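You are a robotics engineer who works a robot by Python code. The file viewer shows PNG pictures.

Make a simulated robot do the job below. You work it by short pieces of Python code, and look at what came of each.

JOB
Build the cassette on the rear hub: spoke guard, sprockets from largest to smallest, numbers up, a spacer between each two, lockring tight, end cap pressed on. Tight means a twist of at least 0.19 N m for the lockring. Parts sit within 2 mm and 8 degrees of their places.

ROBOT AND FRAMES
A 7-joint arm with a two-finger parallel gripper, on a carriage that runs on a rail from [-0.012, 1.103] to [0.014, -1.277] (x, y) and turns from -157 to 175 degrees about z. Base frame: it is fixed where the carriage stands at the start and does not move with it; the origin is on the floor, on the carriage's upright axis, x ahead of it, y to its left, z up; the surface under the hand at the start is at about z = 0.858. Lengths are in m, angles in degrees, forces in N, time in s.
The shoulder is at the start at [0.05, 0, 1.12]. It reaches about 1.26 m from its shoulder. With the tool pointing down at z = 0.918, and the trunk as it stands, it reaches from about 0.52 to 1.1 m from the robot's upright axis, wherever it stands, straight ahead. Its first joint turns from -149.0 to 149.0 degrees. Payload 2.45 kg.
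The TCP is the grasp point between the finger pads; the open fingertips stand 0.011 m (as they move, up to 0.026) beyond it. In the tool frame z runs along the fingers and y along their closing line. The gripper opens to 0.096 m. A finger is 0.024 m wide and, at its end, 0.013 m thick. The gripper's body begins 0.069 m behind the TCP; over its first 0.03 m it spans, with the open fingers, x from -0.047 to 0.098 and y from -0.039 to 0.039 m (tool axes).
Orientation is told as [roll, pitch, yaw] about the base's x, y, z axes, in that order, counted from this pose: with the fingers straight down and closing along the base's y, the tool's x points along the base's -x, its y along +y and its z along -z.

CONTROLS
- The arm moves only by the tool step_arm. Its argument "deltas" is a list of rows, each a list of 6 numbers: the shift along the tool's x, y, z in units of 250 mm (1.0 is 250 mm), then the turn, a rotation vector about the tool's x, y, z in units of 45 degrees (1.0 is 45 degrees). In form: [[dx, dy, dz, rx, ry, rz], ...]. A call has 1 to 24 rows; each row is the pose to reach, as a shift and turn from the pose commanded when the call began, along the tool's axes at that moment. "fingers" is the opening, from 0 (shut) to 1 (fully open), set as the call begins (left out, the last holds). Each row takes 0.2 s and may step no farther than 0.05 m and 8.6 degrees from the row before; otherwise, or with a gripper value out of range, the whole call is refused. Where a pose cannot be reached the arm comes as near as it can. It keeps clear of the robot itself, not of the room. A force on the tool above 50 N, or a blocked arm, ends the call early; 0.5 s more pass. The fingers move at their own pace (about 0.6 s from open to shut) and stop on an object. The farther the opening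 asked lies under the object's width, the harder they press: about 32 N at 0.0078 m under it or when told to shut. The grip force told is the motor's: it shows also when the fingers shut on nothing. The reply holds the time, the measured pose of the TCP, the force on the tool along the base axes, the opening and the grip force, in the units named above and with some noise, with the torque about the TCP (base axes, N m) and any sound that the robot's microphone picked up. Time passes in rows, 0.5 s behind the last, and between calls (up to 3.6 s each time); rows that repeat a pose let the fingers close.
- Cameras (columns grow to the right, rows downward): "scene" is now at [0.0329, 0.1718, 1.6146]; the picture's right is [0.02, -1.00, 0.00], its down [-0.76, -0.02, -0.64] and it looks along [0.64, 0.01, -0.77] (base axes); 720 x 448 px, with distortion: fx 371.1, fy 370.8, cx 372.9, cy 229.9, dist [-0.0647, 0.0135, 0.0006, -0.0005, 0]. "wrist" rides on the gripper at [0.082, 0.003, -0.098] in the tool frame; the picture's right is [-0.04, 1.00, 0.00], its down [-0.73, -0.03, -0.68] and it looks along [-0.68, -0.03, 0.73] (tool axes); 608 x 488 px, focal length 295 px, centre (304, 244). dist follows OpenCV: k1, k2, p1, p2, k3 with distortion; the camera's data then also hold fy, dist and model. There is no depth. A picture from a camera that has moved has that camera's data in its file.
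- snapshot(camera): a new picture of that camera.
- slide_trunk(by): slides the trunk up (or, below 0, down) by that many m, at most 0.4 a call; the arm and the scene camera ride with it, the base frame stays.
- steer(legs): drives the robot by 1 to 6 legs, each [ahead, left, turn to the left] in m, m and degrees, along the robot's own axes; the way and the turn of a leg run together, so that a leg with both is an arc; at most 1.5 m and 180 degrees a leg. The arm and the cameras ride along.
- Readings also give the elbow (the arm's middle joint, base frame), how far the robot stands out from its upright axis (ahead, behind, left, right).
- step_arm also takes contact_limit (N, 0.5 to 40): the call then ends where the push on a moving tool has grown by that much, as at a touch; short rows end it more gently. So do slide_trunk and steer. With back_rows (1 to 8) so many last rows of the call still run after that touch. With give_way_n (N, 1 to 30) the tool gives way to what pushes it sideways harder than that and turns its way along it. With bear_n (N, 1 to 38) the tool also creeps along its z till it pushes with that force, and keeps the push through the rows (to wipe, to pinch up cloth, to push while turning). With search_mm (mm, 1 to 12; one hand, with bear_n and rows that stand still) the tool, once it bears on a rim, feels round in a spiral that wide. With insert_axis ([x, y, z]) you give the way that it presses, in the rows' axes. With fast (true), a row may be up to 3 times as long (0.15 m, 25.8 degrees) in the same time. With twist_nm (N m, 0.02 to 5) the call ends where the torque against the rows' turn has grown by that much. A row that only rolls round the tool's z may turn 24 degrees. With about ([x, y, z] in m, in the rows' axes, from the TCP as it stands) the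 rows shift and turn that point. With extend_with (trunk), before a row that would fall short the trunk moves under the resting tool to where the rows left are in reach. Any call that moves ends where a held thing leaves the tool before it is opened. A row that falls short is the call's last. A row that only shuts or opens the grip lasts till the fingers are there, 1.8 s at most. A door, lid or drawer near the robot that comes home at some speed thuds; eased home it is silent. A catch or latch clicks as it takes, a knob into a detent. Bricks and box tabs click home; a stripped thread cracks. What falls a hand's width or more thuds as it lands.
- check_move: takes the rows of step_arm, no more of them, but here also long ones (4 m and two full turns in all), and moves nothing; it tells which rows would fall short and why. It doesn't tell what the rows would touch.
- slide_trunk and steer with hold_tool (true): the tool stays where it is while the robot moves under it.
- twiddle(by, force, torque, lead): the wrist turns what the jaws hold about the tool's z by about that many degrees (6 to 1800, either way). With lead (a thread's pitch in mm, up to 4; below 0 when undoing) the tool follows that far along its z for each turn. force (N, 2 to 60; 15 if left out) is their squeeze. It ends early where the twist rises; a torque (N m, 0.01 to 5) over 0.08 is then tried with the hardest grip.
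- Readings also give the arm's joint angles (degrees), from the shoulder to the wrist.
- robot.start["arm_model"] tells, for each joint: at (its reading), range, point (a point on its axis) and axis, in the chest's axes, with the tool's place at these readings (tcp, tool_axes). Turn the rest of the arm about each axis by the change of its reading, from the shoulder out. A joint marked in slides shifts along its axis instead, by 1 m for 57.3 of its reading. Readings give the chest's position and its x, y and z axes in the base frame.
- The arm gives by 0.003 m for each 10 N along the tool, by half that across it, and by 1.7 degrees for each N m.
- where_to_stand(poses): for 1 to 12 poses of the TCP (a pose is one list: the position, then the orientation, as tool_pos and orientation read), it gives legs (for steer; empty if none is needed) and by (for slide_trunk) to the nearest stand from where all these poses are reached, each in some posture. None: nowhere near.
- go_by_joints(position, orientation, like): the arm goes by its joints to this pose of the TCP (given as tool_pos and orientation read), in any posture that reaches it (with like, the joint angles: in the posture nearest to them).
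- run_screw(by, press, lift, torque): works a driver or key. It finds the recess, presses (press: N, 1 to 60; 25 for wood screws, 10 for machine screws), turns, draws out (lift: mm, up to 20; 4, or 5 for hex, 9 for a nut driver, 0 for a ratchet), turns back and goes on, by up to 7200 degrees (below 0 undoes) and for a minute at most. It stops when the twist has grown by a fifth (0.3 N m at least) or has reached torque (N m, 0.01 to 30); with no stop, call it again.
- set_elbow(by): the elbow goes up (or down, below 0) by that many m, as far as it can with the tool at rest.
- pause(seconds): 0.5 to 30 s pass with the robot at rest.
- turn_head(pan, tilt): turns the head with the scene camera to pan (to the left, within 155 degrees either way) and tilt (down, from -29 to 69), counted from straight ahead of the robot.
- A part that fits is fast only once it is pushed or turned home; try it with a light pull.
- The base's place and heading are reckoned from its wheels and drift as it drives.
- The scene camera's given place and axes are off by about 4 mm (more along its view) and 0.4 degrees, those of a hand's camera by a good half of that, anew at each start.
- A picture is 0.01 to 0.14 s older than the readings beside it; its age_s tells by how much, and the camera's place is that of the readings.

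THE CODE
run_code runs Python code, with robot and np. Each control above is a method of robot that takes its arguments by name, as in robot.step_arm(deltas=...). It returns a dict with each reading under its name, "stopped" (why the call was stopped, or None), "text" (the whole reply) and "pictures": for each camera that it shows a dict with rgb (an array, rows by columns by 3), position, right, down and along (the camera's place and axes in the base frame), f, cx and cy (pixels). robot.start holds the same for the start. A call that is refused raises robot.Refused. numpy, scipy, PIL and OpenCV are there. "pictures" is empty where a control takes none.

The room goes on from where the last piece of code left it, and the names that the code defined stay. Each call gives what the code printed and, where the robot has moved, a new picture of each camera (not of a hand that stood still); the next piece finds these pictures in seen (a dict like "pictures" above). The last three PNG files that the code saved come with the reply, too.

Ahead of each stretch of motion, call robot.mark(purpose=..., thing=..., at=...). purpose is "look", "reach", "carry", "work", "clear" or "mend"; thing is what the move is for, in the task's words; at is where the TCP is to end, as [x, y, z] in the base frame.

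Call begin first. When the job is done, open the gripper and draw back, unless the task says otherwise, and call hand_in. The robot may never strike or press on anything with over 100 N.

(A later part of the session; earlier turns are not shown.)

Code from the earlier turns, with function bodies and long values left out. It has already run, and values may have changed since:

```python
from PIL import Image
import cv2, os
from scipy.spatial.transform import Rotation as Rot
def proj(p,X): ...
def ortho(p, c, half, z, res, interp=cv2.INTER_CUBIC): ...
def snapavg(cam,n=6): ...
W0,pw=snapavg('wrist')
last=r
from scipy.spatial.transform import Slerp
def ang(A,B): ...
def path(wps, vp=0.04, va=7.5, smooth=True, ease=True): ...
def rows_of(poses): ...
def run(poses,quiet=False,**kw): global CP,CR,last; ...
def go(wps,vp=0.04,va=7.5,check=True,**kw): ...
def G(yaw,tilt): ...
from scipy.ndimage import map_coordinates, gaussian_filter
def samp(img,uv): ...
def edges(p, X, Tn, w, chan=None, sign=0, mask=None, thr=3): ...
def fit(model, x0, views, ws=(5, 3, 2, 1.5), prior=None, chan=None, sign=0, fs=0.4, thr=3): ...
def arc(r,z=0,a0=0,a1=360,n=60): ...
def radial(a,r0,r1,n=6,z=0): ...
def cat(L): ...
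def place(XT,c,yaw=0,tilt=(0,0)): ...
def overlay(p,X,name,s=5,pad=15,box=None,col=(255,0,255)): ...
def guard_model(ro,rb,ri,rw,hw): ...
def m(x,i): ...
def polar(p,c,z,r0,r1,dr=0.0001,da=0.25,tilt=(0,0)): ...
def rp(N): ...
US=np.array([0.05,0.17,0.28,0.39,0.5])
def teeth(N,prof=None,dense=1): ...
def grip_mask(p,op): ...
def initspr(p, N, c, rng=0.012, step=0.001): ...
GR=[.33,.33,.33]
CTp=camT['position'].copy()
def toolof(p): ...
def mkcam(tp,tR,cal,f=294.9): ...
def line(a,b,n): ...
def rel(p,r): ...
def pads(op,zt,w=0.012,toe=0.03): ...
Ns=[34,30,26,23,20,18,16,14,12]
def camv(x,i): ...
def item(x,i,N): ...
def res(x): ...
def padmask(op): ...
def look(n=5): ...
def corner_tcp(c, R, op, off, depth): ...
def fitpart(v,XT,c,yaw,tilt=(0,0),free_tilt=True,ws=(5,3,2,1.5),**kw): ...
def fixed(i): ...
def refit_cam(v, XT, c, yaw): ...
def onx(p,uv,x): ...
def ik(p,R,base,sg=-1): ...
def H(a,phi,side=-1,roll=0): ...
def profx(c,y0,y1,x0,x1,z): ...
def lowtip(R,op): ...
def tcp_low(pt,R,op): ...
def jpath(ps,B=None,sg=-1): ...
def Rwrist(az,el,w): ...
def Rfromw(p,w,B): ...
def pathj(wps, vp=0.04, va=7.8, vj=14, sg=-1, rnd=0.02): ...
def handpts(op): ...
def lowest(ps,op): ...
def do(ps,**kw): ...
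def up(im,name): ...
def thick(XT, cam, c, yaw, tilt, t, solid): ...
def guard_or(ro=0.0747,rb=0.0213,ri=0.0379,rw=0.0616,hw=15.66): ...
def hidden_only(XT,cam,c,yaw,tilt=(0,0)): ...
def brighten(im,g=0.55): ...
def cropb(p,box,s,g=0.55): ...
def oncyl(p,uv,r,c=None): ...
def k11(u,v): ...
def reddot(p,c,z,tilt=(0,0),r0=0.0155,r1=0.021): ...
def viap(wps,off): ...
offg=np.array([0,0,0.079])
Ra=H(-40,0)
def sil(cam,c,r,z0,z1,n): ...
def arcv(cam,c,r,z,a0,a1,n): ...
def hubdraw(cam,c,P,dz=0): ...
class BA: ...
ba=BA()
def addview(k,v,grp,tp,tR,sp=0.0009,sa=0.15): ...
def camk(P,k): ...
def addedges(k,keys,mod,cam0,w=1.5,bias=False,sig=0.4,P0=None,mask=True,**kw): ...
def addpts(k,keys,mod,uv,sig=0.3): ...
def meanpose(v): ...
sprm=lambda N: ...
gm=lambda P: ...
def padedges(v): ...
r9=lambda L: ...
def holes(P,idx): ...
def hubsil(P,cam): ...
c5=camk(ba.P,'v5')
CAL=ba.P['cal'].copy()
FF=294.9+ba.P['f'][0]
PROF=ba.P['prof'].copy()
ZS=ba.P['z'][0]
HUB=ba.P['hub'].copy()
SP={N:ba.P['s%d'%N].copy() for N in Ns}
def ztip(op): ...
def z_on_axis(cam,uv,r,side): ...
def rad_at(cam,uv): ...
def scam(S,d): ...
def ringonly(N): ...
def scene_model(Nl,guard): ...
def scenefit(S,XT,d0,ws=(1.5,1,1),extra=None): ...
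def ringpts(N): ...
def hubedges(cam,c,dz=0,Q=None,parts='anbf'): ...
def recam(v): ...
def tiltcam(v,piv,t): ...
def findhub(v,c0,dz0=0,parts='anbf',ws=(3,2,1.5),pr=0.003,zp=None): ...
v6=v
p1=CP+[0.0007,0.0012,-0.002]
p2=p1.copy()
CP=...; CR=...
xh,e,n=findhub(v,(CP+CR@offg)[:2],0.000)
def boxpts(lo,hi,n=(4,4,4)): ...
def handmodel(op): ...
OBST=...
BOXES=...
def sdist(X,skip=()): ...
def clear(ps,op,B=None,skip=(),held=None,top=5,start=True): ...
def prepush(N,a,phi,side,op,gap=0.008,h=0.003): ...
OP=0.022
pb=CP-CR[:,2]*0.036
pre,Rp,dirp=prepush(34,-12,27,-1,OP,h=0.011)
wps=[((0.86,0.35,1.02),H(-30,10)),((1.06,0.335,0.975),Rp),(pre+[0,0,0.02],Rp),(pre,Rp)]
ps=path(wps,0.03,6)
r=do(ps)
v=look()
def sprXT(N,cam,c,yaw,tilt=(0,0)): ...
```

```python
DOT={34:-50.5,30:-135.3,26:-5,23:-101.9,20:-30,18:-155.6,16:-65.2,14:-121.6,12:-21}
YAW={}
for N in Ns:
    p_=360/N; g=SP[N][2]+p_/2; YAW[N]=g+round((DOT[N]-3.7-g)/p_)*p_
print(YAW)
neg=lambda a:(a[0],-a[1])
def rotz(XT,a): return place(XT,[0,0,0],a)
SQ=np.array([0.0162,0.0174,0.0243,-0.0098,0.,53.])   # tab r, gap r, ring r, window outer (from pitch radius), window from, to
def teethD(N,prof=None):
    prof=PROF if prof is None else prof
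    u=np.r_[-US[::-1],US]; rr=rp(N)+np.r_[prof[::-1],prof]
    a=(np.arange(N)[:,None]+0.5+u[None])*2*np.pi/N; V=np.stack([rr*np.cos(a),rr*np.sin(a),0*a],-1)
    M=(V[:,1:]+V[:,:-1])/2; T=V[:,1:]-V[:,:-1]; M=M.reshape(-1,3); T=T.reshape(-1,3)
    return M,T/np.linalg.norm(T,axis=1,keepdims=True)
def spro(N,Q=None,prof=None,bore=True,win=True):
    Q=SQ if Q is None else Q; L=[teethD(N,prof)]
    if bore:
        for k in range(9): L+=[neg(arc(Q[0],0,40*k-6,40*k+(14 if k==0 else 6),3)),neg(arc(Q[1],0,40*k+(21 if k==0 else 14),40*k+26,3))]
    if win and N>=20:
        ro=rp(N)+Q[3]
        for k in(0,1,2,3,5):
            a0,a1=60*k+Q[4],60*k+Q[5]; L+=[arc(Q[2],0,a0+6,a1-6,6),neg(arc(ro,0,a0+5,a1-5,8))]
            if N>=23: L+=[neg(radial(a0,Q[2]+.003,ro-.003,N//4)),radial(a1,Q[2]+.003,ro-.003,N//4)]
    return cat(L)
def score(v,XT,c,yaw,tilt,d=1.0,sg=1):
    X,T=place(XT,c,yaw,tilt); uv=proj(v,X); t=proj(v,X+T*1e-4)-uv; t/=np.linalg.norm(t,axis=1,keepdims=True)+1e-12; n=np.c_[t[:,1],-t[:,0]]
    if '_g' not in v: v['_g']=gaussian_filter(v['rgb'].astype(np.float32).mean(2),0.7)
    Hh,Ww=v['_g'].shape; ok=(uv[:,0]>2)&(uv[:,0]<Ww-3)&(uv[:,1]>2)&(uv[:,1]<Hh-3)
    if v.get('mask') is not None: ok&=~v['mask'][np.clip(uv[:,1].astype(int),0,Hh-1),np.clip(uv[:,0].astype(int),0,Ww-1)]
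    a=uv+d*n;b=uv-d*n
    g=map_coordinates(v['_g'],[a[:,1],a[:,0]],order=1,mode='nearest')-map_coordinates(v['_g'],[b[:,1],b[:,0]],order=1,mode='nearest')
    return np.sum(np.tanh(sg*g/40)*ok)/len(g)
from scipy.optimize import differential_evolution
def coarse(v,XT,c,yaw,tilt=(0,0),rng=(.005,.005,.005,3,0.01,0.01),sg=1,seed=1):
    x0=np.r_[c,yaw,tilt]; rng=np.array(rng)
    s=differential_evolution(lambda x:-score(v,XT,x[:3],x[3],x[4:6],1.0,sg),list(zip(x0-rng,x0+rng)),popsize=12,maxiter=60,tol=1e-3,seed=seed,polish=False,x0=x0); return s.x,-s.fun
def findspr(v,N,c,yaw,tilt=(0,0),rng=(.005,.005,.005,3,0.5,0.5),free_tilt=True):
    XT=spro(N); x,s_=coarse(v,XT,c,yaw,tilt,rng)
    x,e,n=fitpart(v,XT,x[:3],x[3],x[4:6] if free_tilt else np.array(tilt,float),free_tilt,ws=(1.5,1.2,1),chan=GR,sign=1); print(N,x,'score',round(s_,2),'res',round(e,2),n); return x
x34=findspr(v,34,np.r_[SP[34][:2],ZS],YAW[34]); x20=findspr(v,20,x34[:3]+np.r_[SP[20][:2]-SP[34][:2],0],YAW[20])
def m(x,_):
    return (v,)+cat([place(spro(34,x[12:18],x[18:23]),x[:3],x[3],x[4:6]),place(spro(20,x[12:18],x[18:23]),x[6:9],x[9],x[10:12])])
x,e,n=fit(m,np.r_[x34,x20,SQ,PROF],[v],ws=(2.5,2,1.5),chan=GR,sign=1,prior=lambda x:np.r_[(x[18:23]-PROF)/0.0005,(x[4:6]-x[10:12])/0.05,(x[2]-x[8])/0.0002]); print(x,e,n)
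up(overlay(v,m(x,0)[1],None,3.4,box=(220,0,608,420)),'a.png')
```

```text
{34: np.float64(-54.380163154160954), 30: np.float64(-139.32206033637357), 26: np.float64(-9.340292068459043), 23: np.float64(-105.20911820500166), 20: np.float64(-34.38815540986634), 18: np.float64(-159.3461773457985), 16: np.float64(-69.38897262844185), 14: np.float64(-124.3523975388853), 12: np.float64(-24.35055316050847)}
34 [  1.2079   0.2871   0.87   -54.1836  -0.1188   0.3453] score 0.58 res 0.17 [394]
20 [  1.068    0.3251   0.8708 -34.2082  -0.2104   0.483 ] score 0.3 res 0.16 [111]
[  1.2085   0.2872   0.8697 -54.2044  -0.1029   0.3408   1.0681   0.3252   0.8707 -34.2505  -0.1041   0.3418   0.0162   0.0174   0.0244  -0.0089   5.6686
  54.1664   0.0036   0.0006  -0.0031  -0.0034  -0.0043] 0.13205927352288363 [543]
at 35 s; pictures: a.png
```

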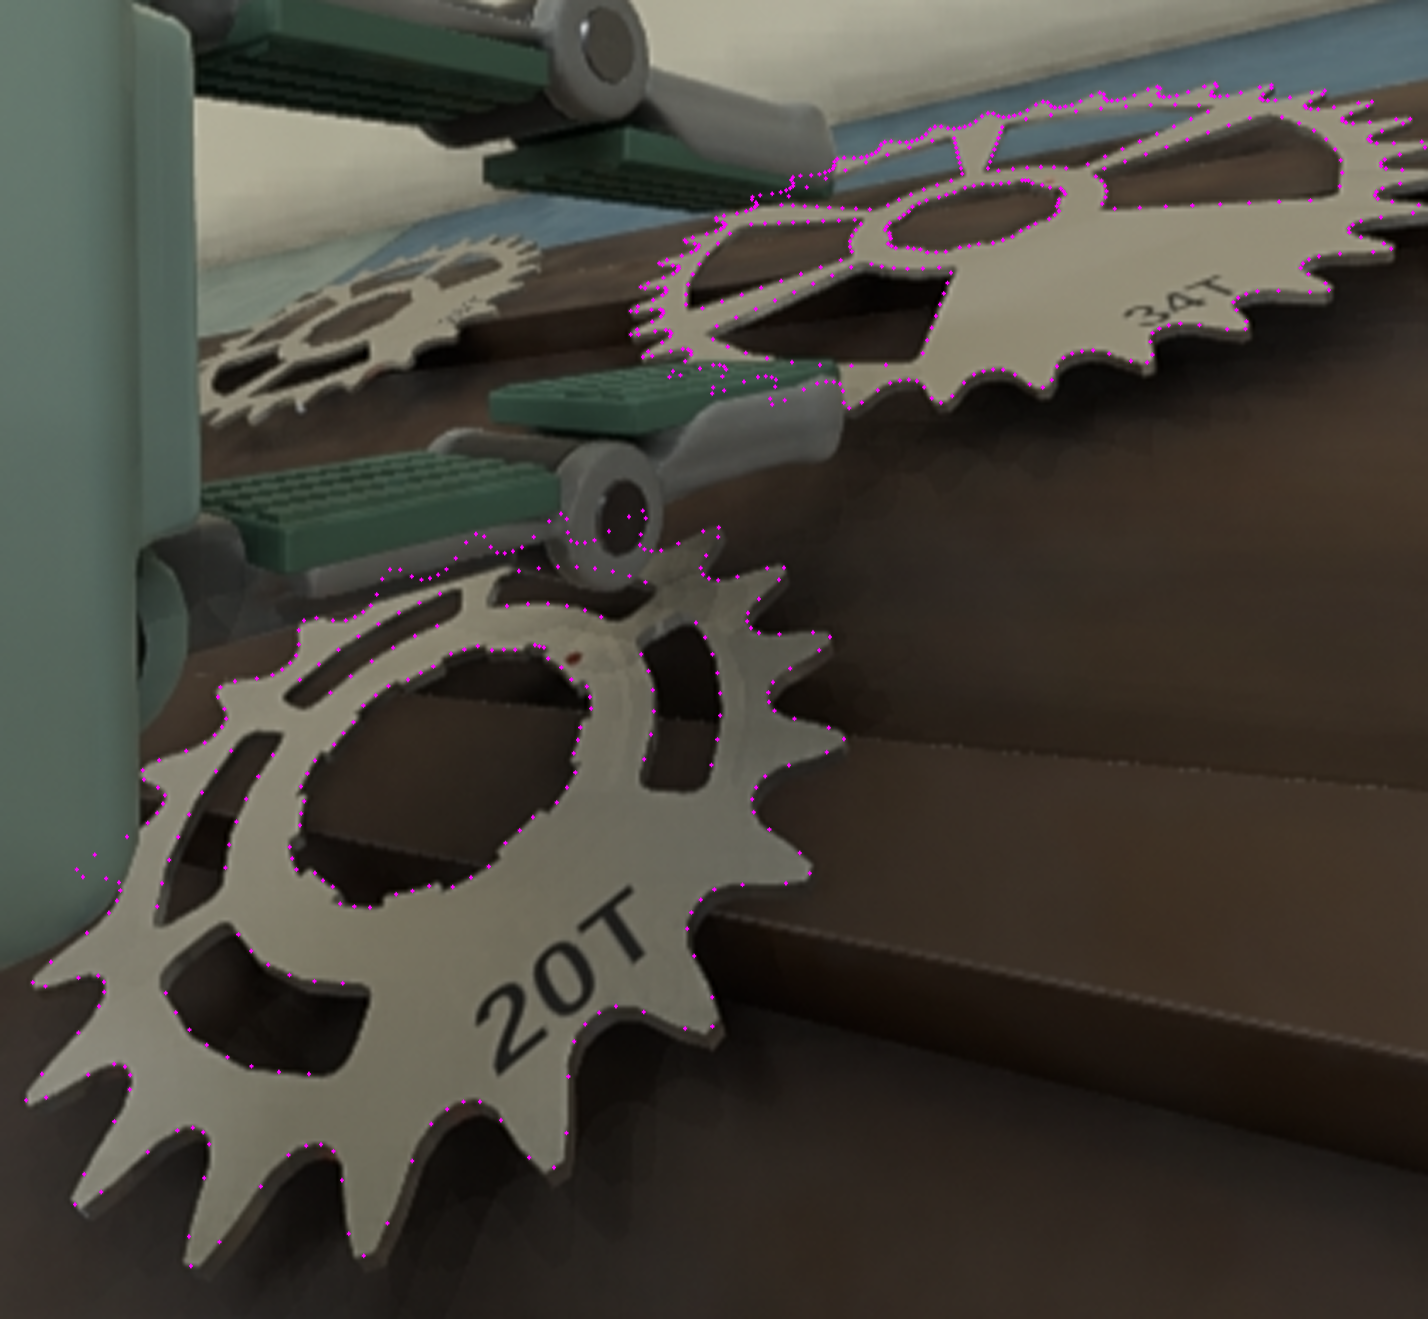

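```python
SQ=x[12:18].copy(); x34=x[:6].copy(); OP=0.0221
def nudge(N,xs,R,d,push,h=0.0025,rad=None):
    rad=rp(N)-0.0042 if rad is None else rad
    zt=xs[2]+0.0004+h
    a=tcp_low(np.r_[xs[:2],zt]-d*(rp(N)+0.0065),R,OP); b=tcp_low(np.r_[xs[:2],zt]+d*(push-rad),R,OP)
    return path([(a,R),(b,R)],0.006)+[(b-d*0.003,R)]
ps=nudge(34,x34,Rp,dirp,0.0155); print(clear(ps,OP,skip=(34,)))
robot.mark(purpose='work',thing='34-tooth sprocket',at=list(map(float,ps[-1][0])))
r=run(ps,contact_limit=5)
v=look(); up(cropb(v,(230,0,390,290),5,0.7),'a.png')
```

```text
[(('finger', 20), np.float64(1.5), 2.3), (('finger', 'boards'), np.float64(3.0), 4), (('knuckle', 20), np.float64(4.2), 4), (('knuckle', 'nearrail'), np.float64(8.8), 3), (('finger', 'table'), np.float64(9.5), 4)]
{'stopped': None, 'clock': 37.0, 'tool_pos': [1.1426, 0.3036, 0.8958], 'orientation': [-63.3, -0.1, 77.8], 'wrist_force': [0.3, -0.3, 0.5], 'moment': [0.0, 0.0, 0.0], 'opening': 0.0221, 'grip_force': 0.1, 'joint angles': [-3.9, 82.0, 12.2, 14.0, -37.1, -24.1, -47.9], 'robot x, y, heading': [-0.0022, 0.2813, 0.0], 'chest position': [-0.0032, 0.2812, 1.1208]}
{"joints allow a turn about the tool's z of": [220.0, -120.0]}
  meas-cmd mm [2.6952 1.7933 1.5998] deg [ 0.0349 -0.3143 -0.2003]
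at 37 s; pictures: scene, wrist, a.png
```

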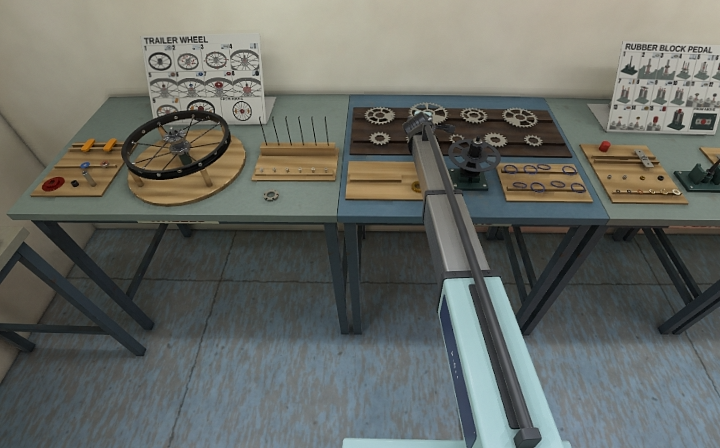

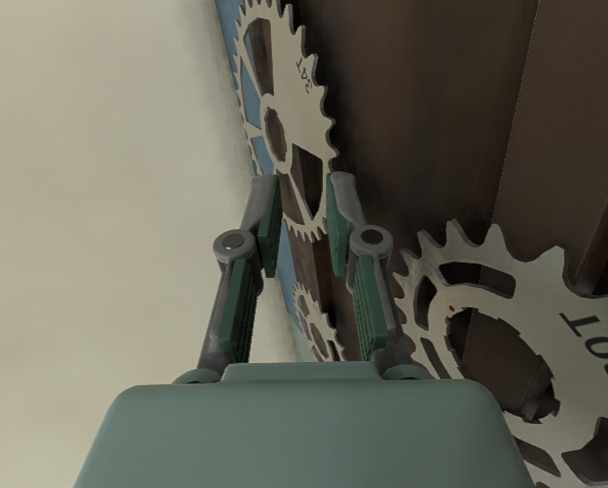

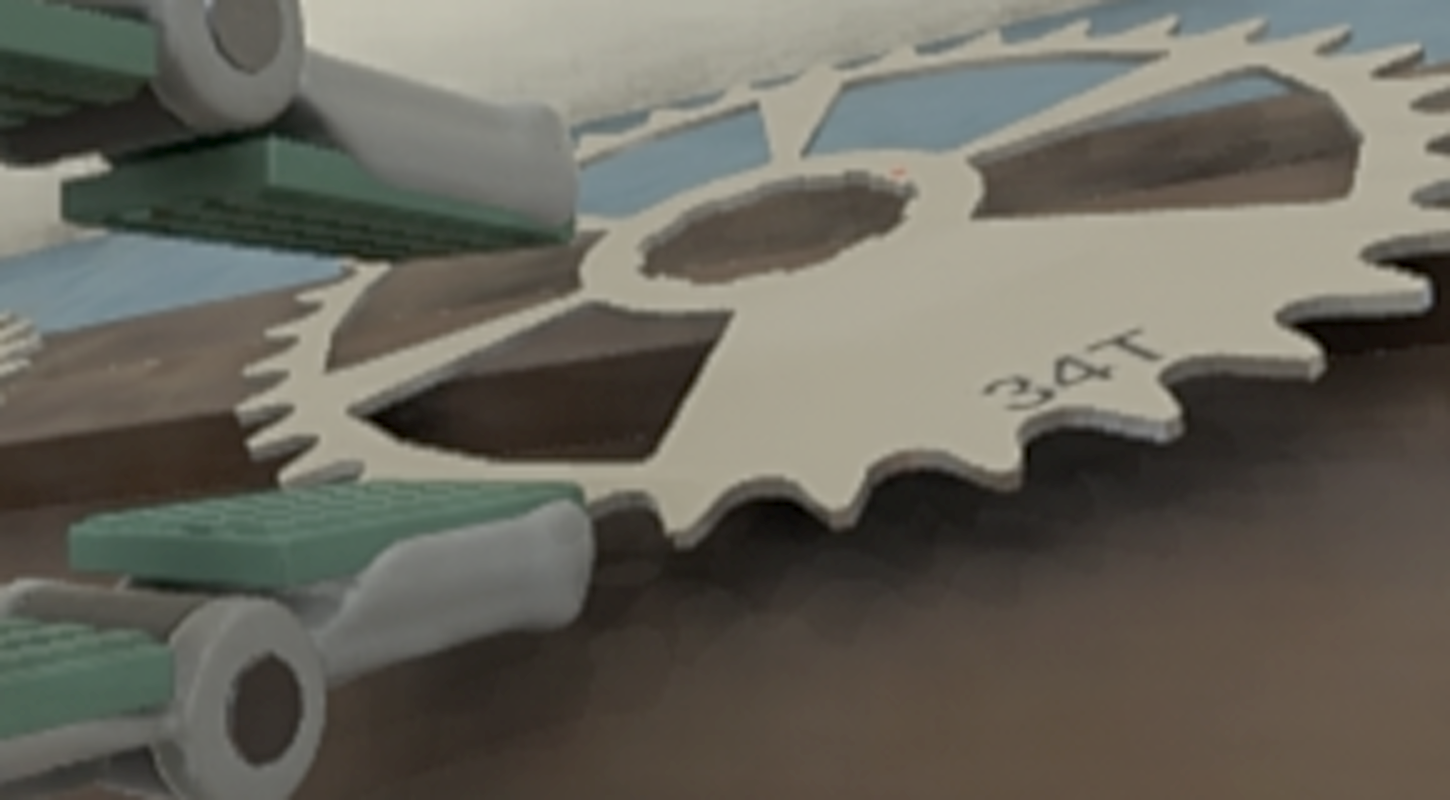

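```python
xb=findspr(v,34,x34[:3]+dirp*0.015,x34[3],(-0.1,0.34),rng=(.01,.006,.003,4,2,3))
xb20=findspr(v,20,x[6:9],x[9],(-0.1,0.34),rng=(.003,.003,.003,1,.3,.3))
tip=CP+CR@lowtip(CR,OP); print('tip',tip,'dist to centre',(xb[:3]-tip)@dirp,'moved',xb[:3]-x34[:3],'20T shift',xb20[:3]-x[6:9])
Image.fromarray(brighten(ortho(v,(1.21,0.29),(0.07,0.13),xb[2]-0.002,0.0002),0.6)).save('a.png')
```

```text
34 [  1.2239   0.2802   0.8701 -57.1131  -0.1098  -0.8005] score 0.6 res 0.14 [402]
20 [  1.0677   0.3247   0.8705 -34.2336  -0.3159   0.3013] score 0.17 res 0.16 [65]
tip [1.1575 0.2981 0.8726] dist to centre 0.06872519739471888 moved [ 0.0155 -0.0071  0.0004] 20T shift [-0.0004 -0.0006 -0.0002]
at 37 s; pictures: a.png
```

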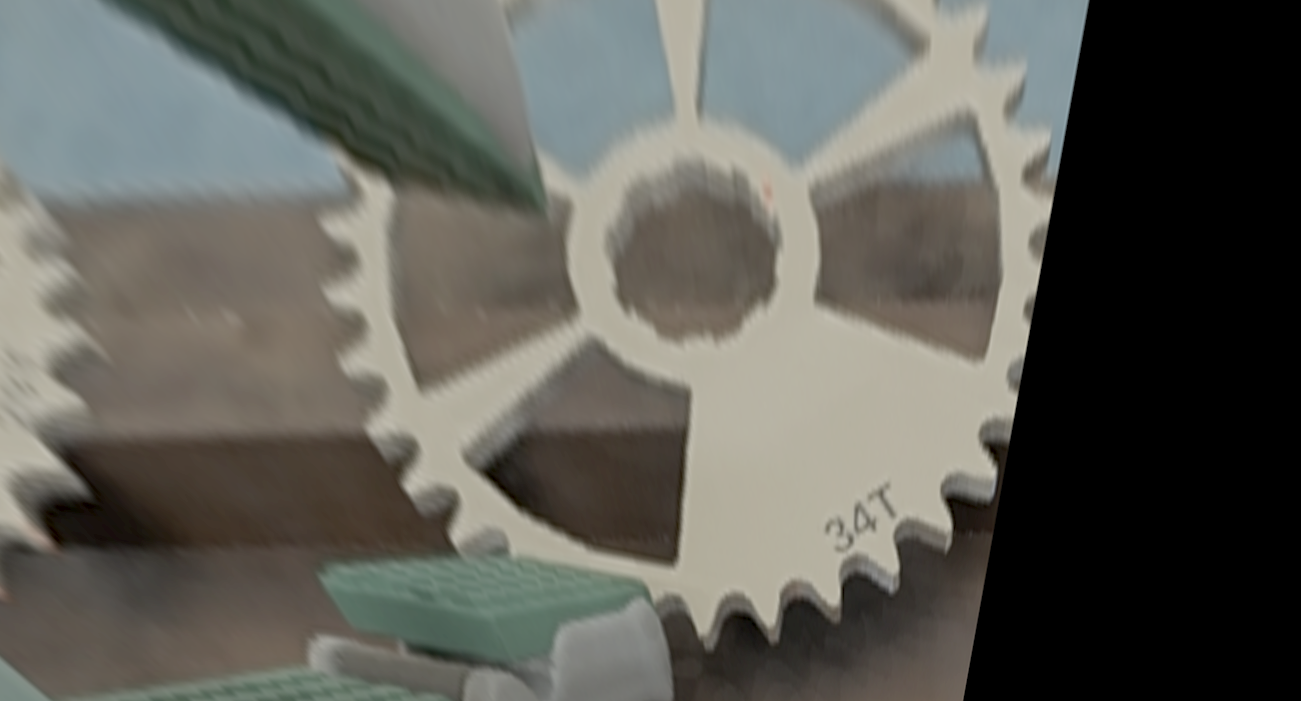

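```python
robot.mark(purpose='mend',thing='34-tooth sprocket',at=list(map(float,CP-CR[:,2]*0.008)))
r=run([(CP-CR[:,2]*0.004,CR),(CP-CR[:,2]*0.008,CR)])
v=look(); up(cropb(v,(230,0,390,290),5,0.7),'a.png')
xb2=findspr(v,34,xb[:3],xb[3],(-0.1,7),rng=(.005,.004,.003,2,2,8))
```

```text
{'stopped': None, 'clock': 37.7, 'tool_pos': [1.1356, 0.3051, 0.8987], 'orientation': [-63.3, -0.1, 77.8], 'wrist_force': [0.2, -1.1, 0.6], 'moment': [0.01, -0.05, -0.01], 'opening': 0.0221, 'grip_force': 0.1, 'joint angles': [-4.0, 82.2, 12.0, 13.8, -37.0, -24.3, -48.0], 'robot x, y, heading': [-0.0022, 0.2814, 0.0], 'chest position': [-0.0032, 0.2812, 1.1208]}
{"joints allow a turn about the tool's z of": [220.0, -120.0]}
  meas-cmd mm [2.6675 1.8113 0.8679] deg [ 0.0349 -0.3143 -0.2003]
34 [  1.2245   0.28     0.8697 -57.258   -0.2568  11.041 ] score 0.42 res 0.2 [439]
at 38 s; pictures: scene, wrist, a.png
```

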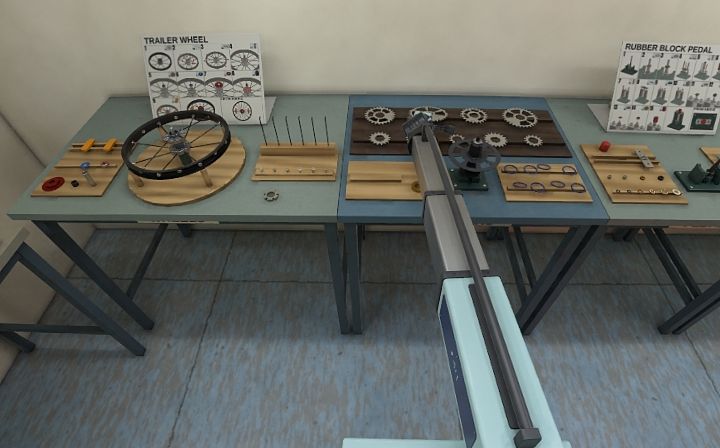

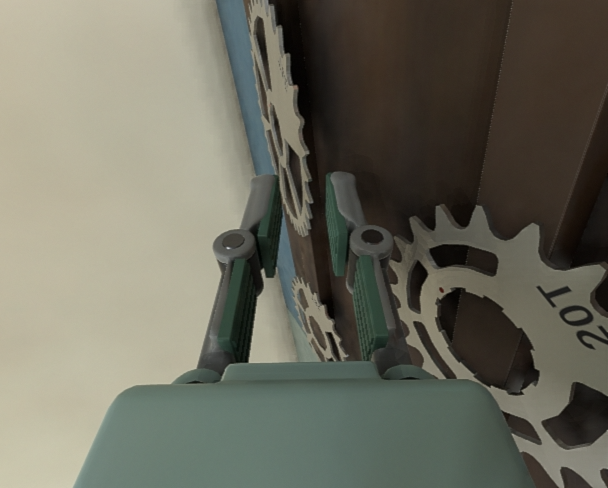

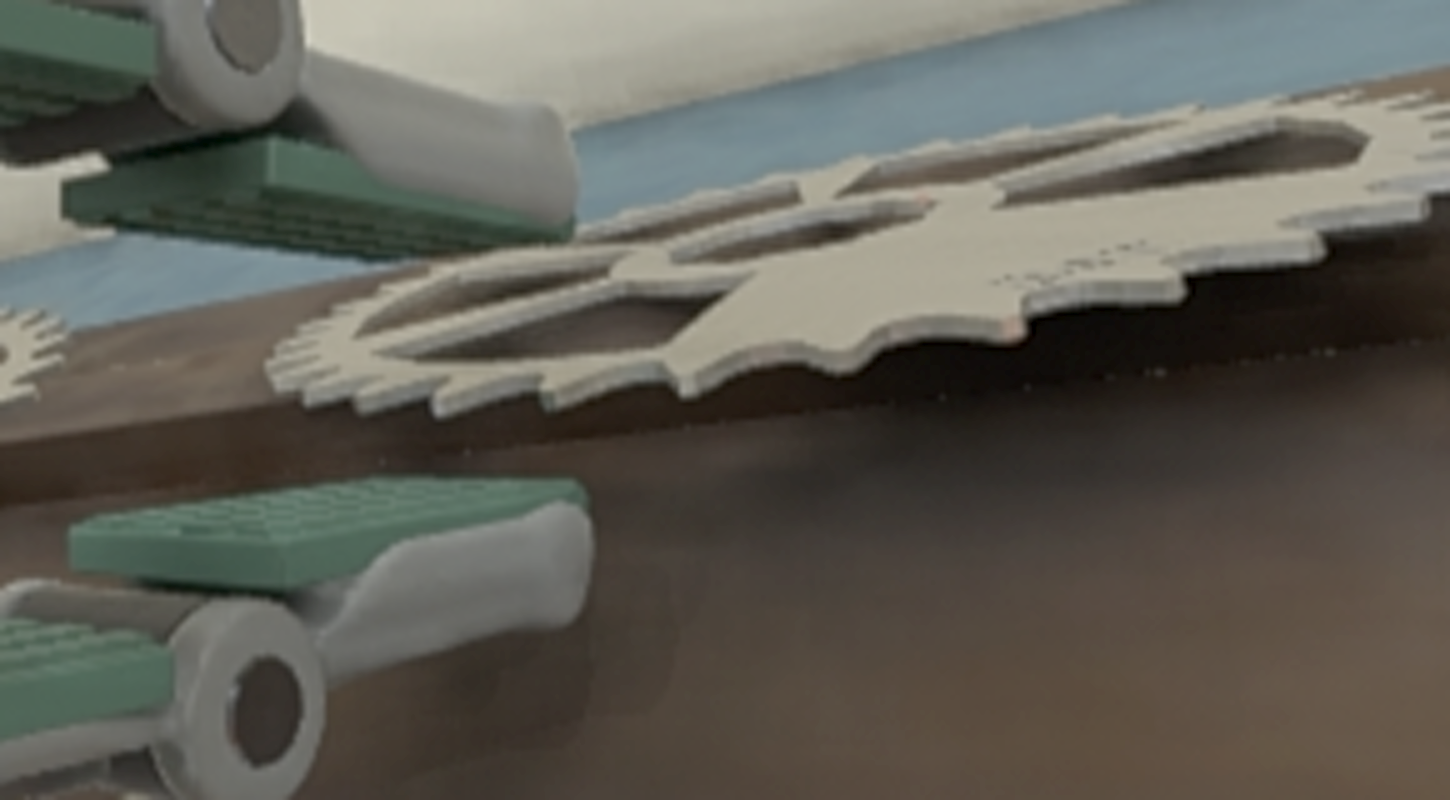

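```python
def Ry(t): return Rot.from_euler('y',t,degrees=True).as_matrix()
def scoop(N,xs,a,side,op,phi_in,phi_f,ins=0.024,edge=1.2700,ztab=-0.0185):
    # xs: pose of the tipped sprocket's top face. returns insertion pose, final pose, offset of the centre in the tool frame
    t0=xs[5]; rt=rp(N)+0.0039; c=xs[:3]-Ry(t0)@[0,0,0.0018]   # centre of the underside
    d=np.array([np.cos(np.radians(a)),np.sin(np.radians(a)),0])
    cs=c.copy(); t=t0
    while t<phi_f-1e-6:
        far=cs+Ry(t)@[rt-0.002,0,0]
        if far[0]>edge and far[2]>ZT: piv=cs+Ry(t)@[(edge-cs[0])/np.cos(np.radians(t)),0,0]
        else: piv=far
        dt=min(0.25,phi_f-t); cs=piv+Ry(dt)@(cs-piv); t+=dt
    H0=H(a,0,side); Rf=Ry(phi_f)@H0; Ri=Ry(phi_in)@H0
    off=np.array([0,0,ztip(0.002)+rt-ins]); pf=cs+Ry(phi_f)@[0,0,0.0009]-Rf@off
    rim=c-Ry(t0)@d*rt; k=lowtip(Ri,op)-[0,0,ins]
    pi_=rim-[0,0,0.002]-Ri@k
    return (pi_,Ri),(pf,Rf),off
ZT=0.8697-0.0018-0.0105-0.0065+0.0005
(pi_,Ri),(pf,Rf),off34=scoop(34,xb2,-12,-1,OP,24,17.5,edge=1.2695)
print(CP,pi_,pf,off34)
ps=path([(pi_-Ri[:,2]*0.012-[0,0,0.003],Ri),(pi_,Ri),(pf,Rf)],0.007,3); print(len(ps),clear(ps,OP,skip=(34,)))
```

```text
[1.1329 0.3033 0.8978] [1.1572 0.2955 0.8903] [1.1571 0.2953 0.8955] [0.     0.     0.0736]
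7 [(('finger', 'boards'), np.float64(-0.4), 4), (('knuckle', 20), np.float64(2.1), 2.3), (('body', 20), np.float64(4.6), 7), (('finger', 'table'), np.float64(6.1), 4), (('body', 'nearrail'), np.float64(9.4), 7)]
at 38 s; pictures: none, as the robot has not moved
```

```python
(pi_,Ri),(pf,Rf),off34=scoop(34,xb2,-12,-1,OP,22,17.5,edge=1.2695)
pi_=pi_+[0,0,0.0005]
ps=path([(pi_,Ri),(pf,Rf)],0.007,2.5); print(len(ps),clear(ps,OP,skip=(34,)))
robot.mark(purpose='reach',thing='34-tooth sprocket',at=list(map(float,pf)))
r=run(ps,contact_limit=6)
v=look(); up(cropb(v,(230,0,390,290),5,0.7),'b.png'); v7=v
```

```text
7 [(('finger', 'boards'), np.float64(1.1), 4), (('knuckle', 20), np.float64(3.6), 2.7), (('body', 20), np.float64(4.6), 7), (('finger', 'table'), np.float64(7.6), 4), (('body', 'nearrail'), np.float64(9.4), 7)]
{'stopped': None, 'clock': 39.9, 'tool_pos': [1.1594, 0.2953, 0.8965], 'orientation': [-72.9, 3.4, 78.5], 'wrist_force': [0.5, 0.7, -1.1], 'moment': [0.0, 0.0, 0.0], 'opening': 0.0221, 'grip_force': 0.5, 'joint angles': [-3.7, 80.0, 12.5, 14.2, -63.9, -17.3, -25.8], 'robot x, y, heading': [-0.0022, 0.2814, 0.0], 'chest position': [-0.0031, 0.2812, 1.1208]}
{"joints allow a turn about the tool's z of": [200.0, -150.0]}
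  meas-cmd mm [ 2.3416 -0.0403  1.0473] deg [ 0.1728 -0.0761 -0.0379]
at 40 s; pictures: scene, wrist, b.png
```

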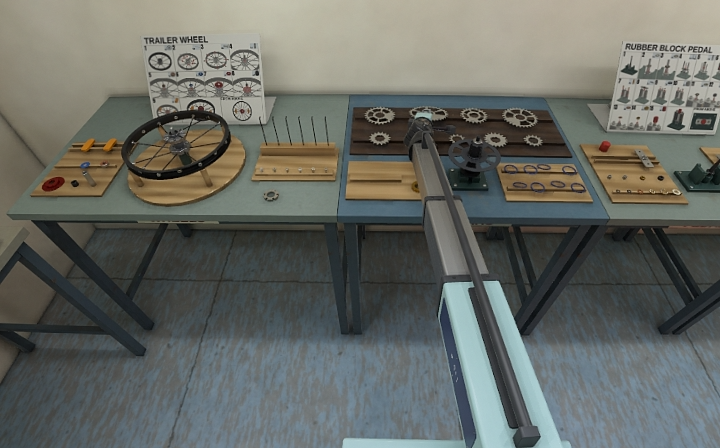

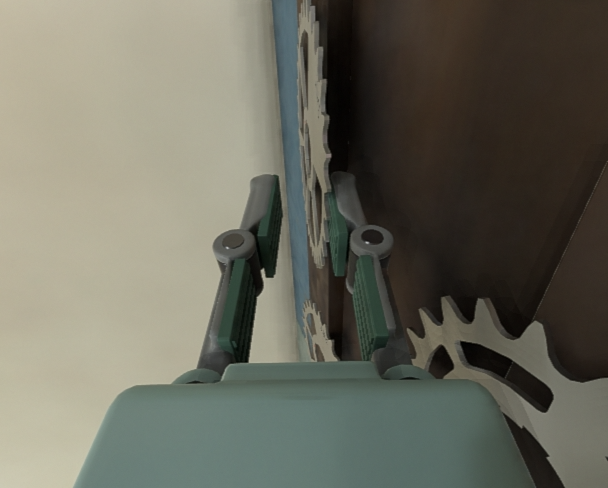

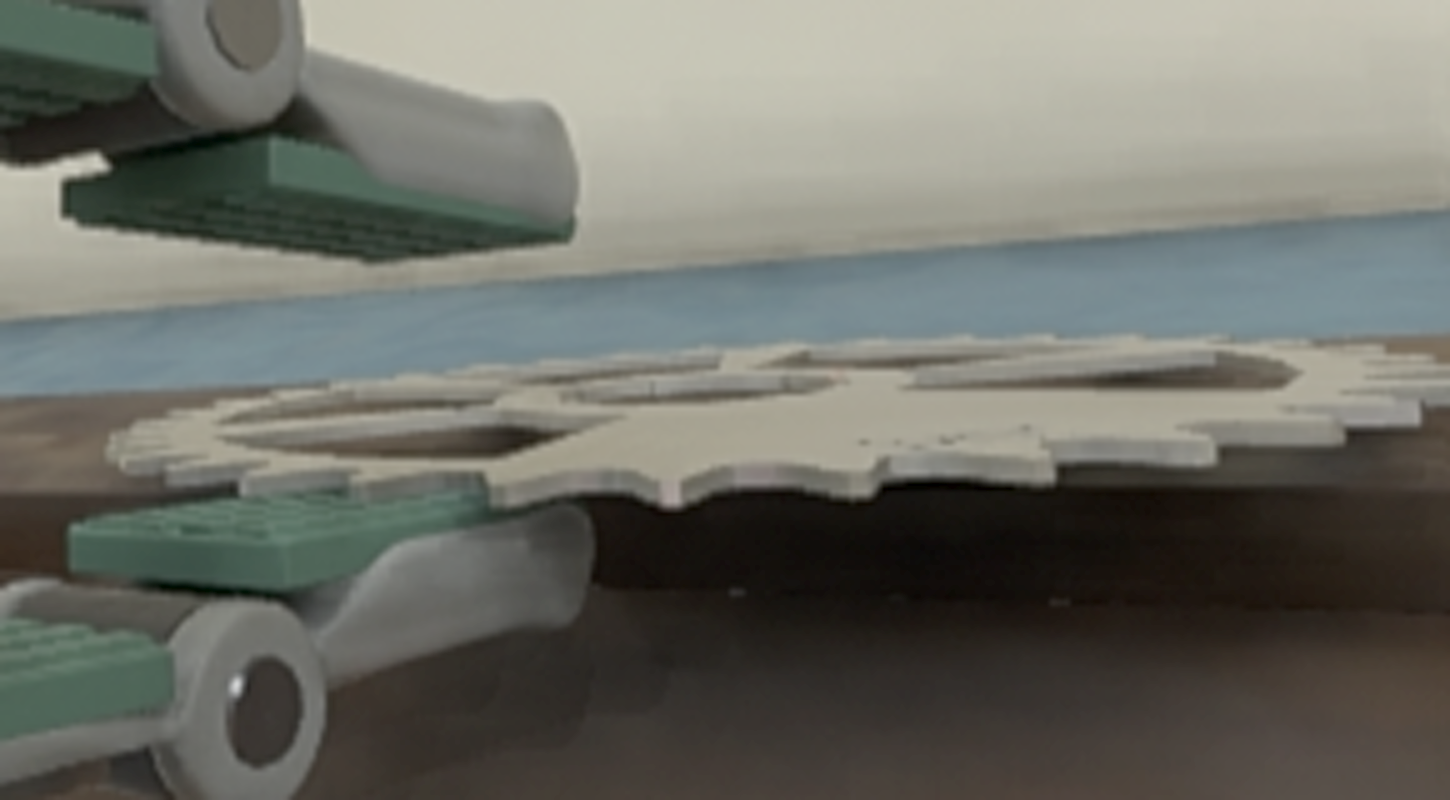

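```python
def findthick(v,N,x0,ws=(1.5,1.2,1),t=0.0018,sig=(.003,.003,.002,2,1,2)):
    XT=teethD(N)
    def m(x,_):
        return (v,)+thick(XT,v,x[:3],x[3],x[4:6],t,None)
    x,e,n=fit(m,x0,[v],ws=ws,chan=GR,sign=0,prior=lambda x:(x-x0)/np.array(sig)*0.3,thr=12); print(N,x,round(e,2),n); return x
v['mask']=v['mask']*False; v['mask'][360:]=True
xc=findspr(v,34,xb2[:3]+[0.001,0,0.0005],xb2[3],(-0.25,12),rng=(.003,.003,.002,1.5,1,2))
xc2=findthick(v,34,xc)
print('in tool',CR.T@(xc[:3]-CP),CR.T@(xc2[:3]-CP))
up(overlay(v,place(spro(34),xc[:3],xc[3],xc[4:6])[0],None,5.2,box=(270,0,370,290)),'b.png')
r=run([(CP,CR)],fingers=0)
v=look(); v8=v; up(cropb(v,(270,0,340,290),5.2,0.7),'a.png')
```

```text
34 [  1.2262   0.2806   0.8709 -57.4112  -0.3624  11.7618] score 0.33 res 0.23 [448]
34 [  1.2263   0.2805   0.8709 -57.3546  -0.2894  11.7349] 0.24 [210]
in tool [-0.0008  0.0026  0.0748] [-0.0008  0.0026  0.0749]
{'stopped': None, 'clock': 40.7, 'tool_pos': [1.1596, 0.2953, 0.8967], 'orientation': [-73.0, 3.4, 78.6], 'wrist_force': [0.5, -0.5, -0.2], 'moment': [-0.01, -0.08, 0.01], 'opening': 0.002, 'grip_force': 27.8, 'joint angles': [-3.7, 80.0, 12.5, 14.2, -64.4, -17.2, -25.4], 'robot x, y, heading': [-0.0022, 0.2814, 0.0], 'chest position': [-0.0031, 0.2813, 1.1208]}
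{'mean force': [0.07, 0.0, -0.07], "joints allow a turn about the tool's z of": [200.0, -150.0]}
  meas-cmd mm [ 2.5416 -0.0403  1.2473] deg [ 0.1531 -0.1737  0.0682]
at 41 s; pictures: scene, wrist, b.png, a.png
```

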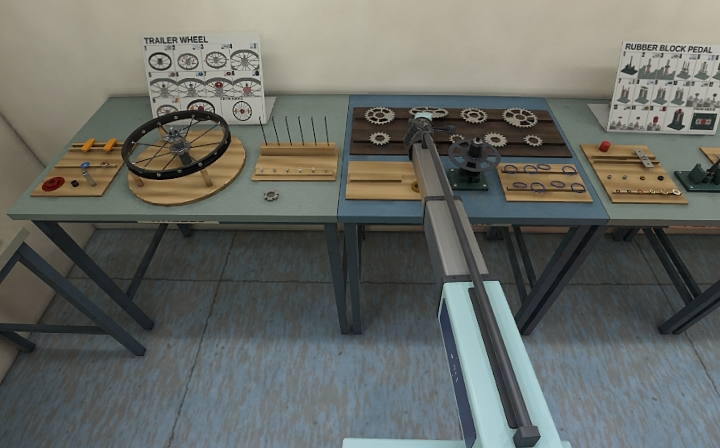

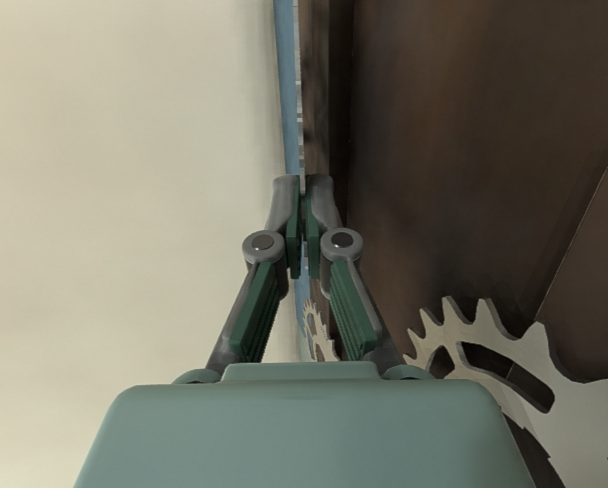

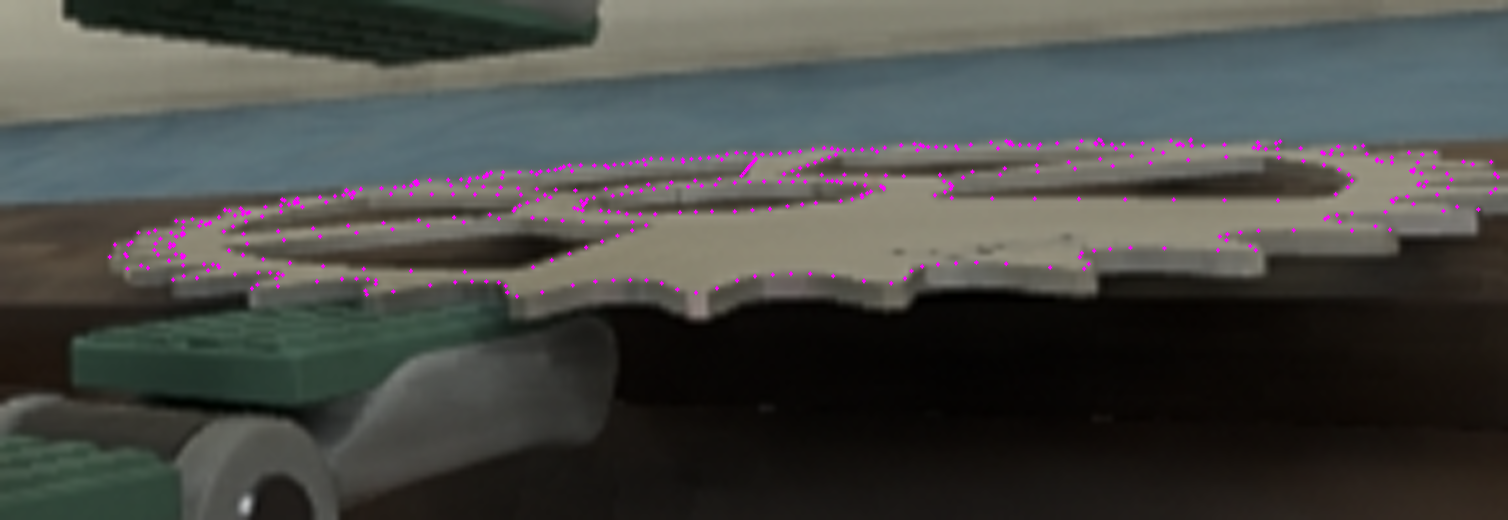

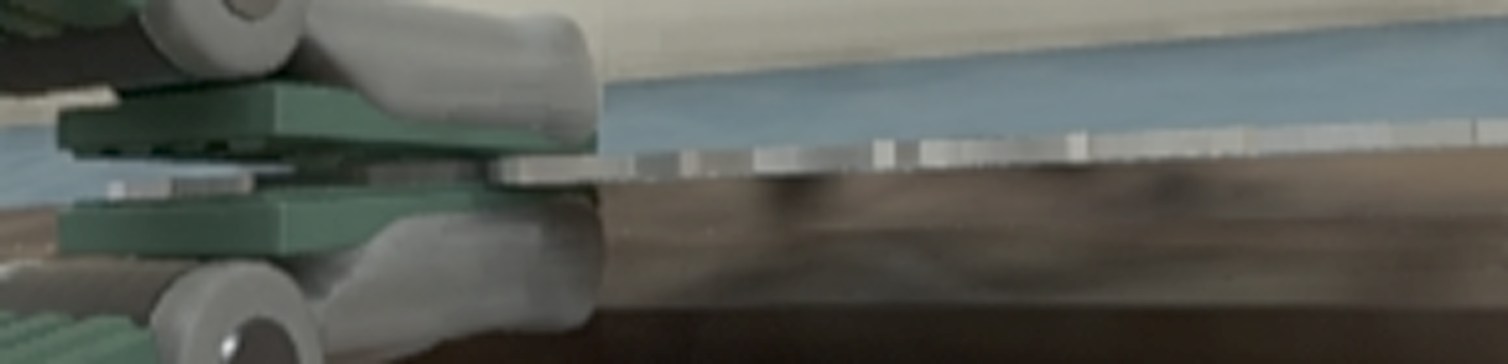

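```python
def unwrap(cam,c,r,z0,z1,a0,a1,dz=0.0002,da=0.125):
    A,Z=np.meshgrid(np.radians(np.arange(a0,a1,da)),np.arange(z1,z0,-dz)); X=np.c_[c[0]+r*np.cos(A).ravel(),c[1]+r*np.sin(A).ravel(),Z.ravel()]
    uv=proj(cam,X).reshape(*A.shape,2).astype(np.float32); im=brighten(cv2.remap(cam['rgb'],uv[...,0],uv[...,1],cv2.INTER_CUBIC),0.5).copy()
    for a in np.arange(np.ceil(a0/10)*10,a1,10):
        j=int((a-a0)/da); im[:8,j]=(255,255,0); cv2.putText(im,str(int(a)),(j-12,22),cv2.FONT_HERSHEY_SIMPLEX,0.45,(255,255,0),1)
    return im
c0=camk(ba.P,'w0'); c0['rgb']=W0['rgb']
x6=findhub(v6,[0.8872,0.182],0.0)[0]; c6=tiltcam(v6,np.r_[0.8872,0.182,v6['CP'][2]],x6[3:5])
Image.fromarray(np.vstack([unwrap(c5,HUB,0.0166,0.952,0.998,85,245),unwrap(c6,x6[:2],0.0166,0.952,0.998,85,245),unwrap(c0,HUB,0.0163,0.952,0.998,200,360)])).save('a.png')
def strip(v,half=0.0006):
    # brightness along the plane of the held disc, against the bearing from the camera
    cT=mkcam(np.zeros(3),np.eye(3),CAL,FF); b=np.arange(1.0,50,0.02); out=[]
    for y in(-half,0,half):
        X=np.c_[cT['position'][0]-0.135*np.sin(np.radians(b)),np.full(len(b),y),cT['position'][2]+0.135*np.cos(np.radians(b))]
        out.append(samp(v['rgb'].astype(float),proj(cT,X)).mean(1))
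    return b,np.mean(out,0)
def tipb(N,c,rel,side=-1):
    # bearings of tooth tip corners; c=(x,z) of the centre in the tool frame; rel = sprocket yaw minus hand heading
    cT=CTp+CAL[:3]; a=np.radians(rel+(np.arange(N)[:,None]+0.5+np.array([-0.045,0.045]))*360/N); r_=rp(N)+0.0039
    z=c[1]+r_*np.cos(a); x=c[0]+side*r_*np.sin(a)
    b=np.degrees(np.arctan2(cT[0]-x,z-cT[2])); vis=((cT[0]-x)*side*np.sin(a)+(cT[2]-z)*np.cos(a)).mean(1)>-0.02
    return b[vis]
def stripimg(v,N,c,rel,side=-1):
    cT=mkcam(np.zeros(3),np.eye(3),CAL,FF); b=np.arange(1.0,50,0.033); Bb,Y=np.meshgrid(np.radians(b),np.linspace(-0.005,0.005,120))
    X=np.c_[(cT['position'][0]-0.135*np.sin(Bb)).ravel(),Y.ravel(),(cT['position'][2]+0.135*np.cos(Bb)).ravel()]
    uv=proj(cT,X).reshape(*Bb.shape,2).astype(np.float32); im=cv2.remap(v['rgb'],uv[...,0],uv[...,1],cv2.INTER_CUBIC); im=brighten(im,0.8).copy()
    for t in tipb(N,c,rel,side).ravel():
        j=int(round((t-1)/0.033))
        if 0<=j<im.shape[1]: im[25:48,j]=(255,0,255); im[74:95,j]=(255,0,255)
    for t in range(2,50,2): cv2.putText(im,str(t),(int((t-1)/0.033)-6,116),cv2.FONT_HERSHEY_SIMPLEX,0.4,(255,255,0),1); im[100:105,int((t-1)/0.033)]=(255,255,0)
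    return im
Image.fromarray(cv2.resize(stripimg(v8,34,(-0.0008,0.0745),-45.4),None,fx=1,fy=2)).save('b.png'); print(np.sort(tipb(34,(-0.0008,0.0745),-45.4),axis=0).round(2))
```

```text
[[ 2.68  2.71]
 [ 2.75  2.71]
 [ 3.75  3.62]
 [ 5.89  5.64]
 [ 9.33  8.96]
 [14.12 13.64]
 [20.06 19.49]
 [26.6  26.01]
 [32.97 32.42]
 [38.47 38.02]
 [42.7  42.37]
 [45.57 45.36]
 [47.2  47.1 ]
 [47.78 47.76]]
at 41 s; pictures: a.png, b.png
```

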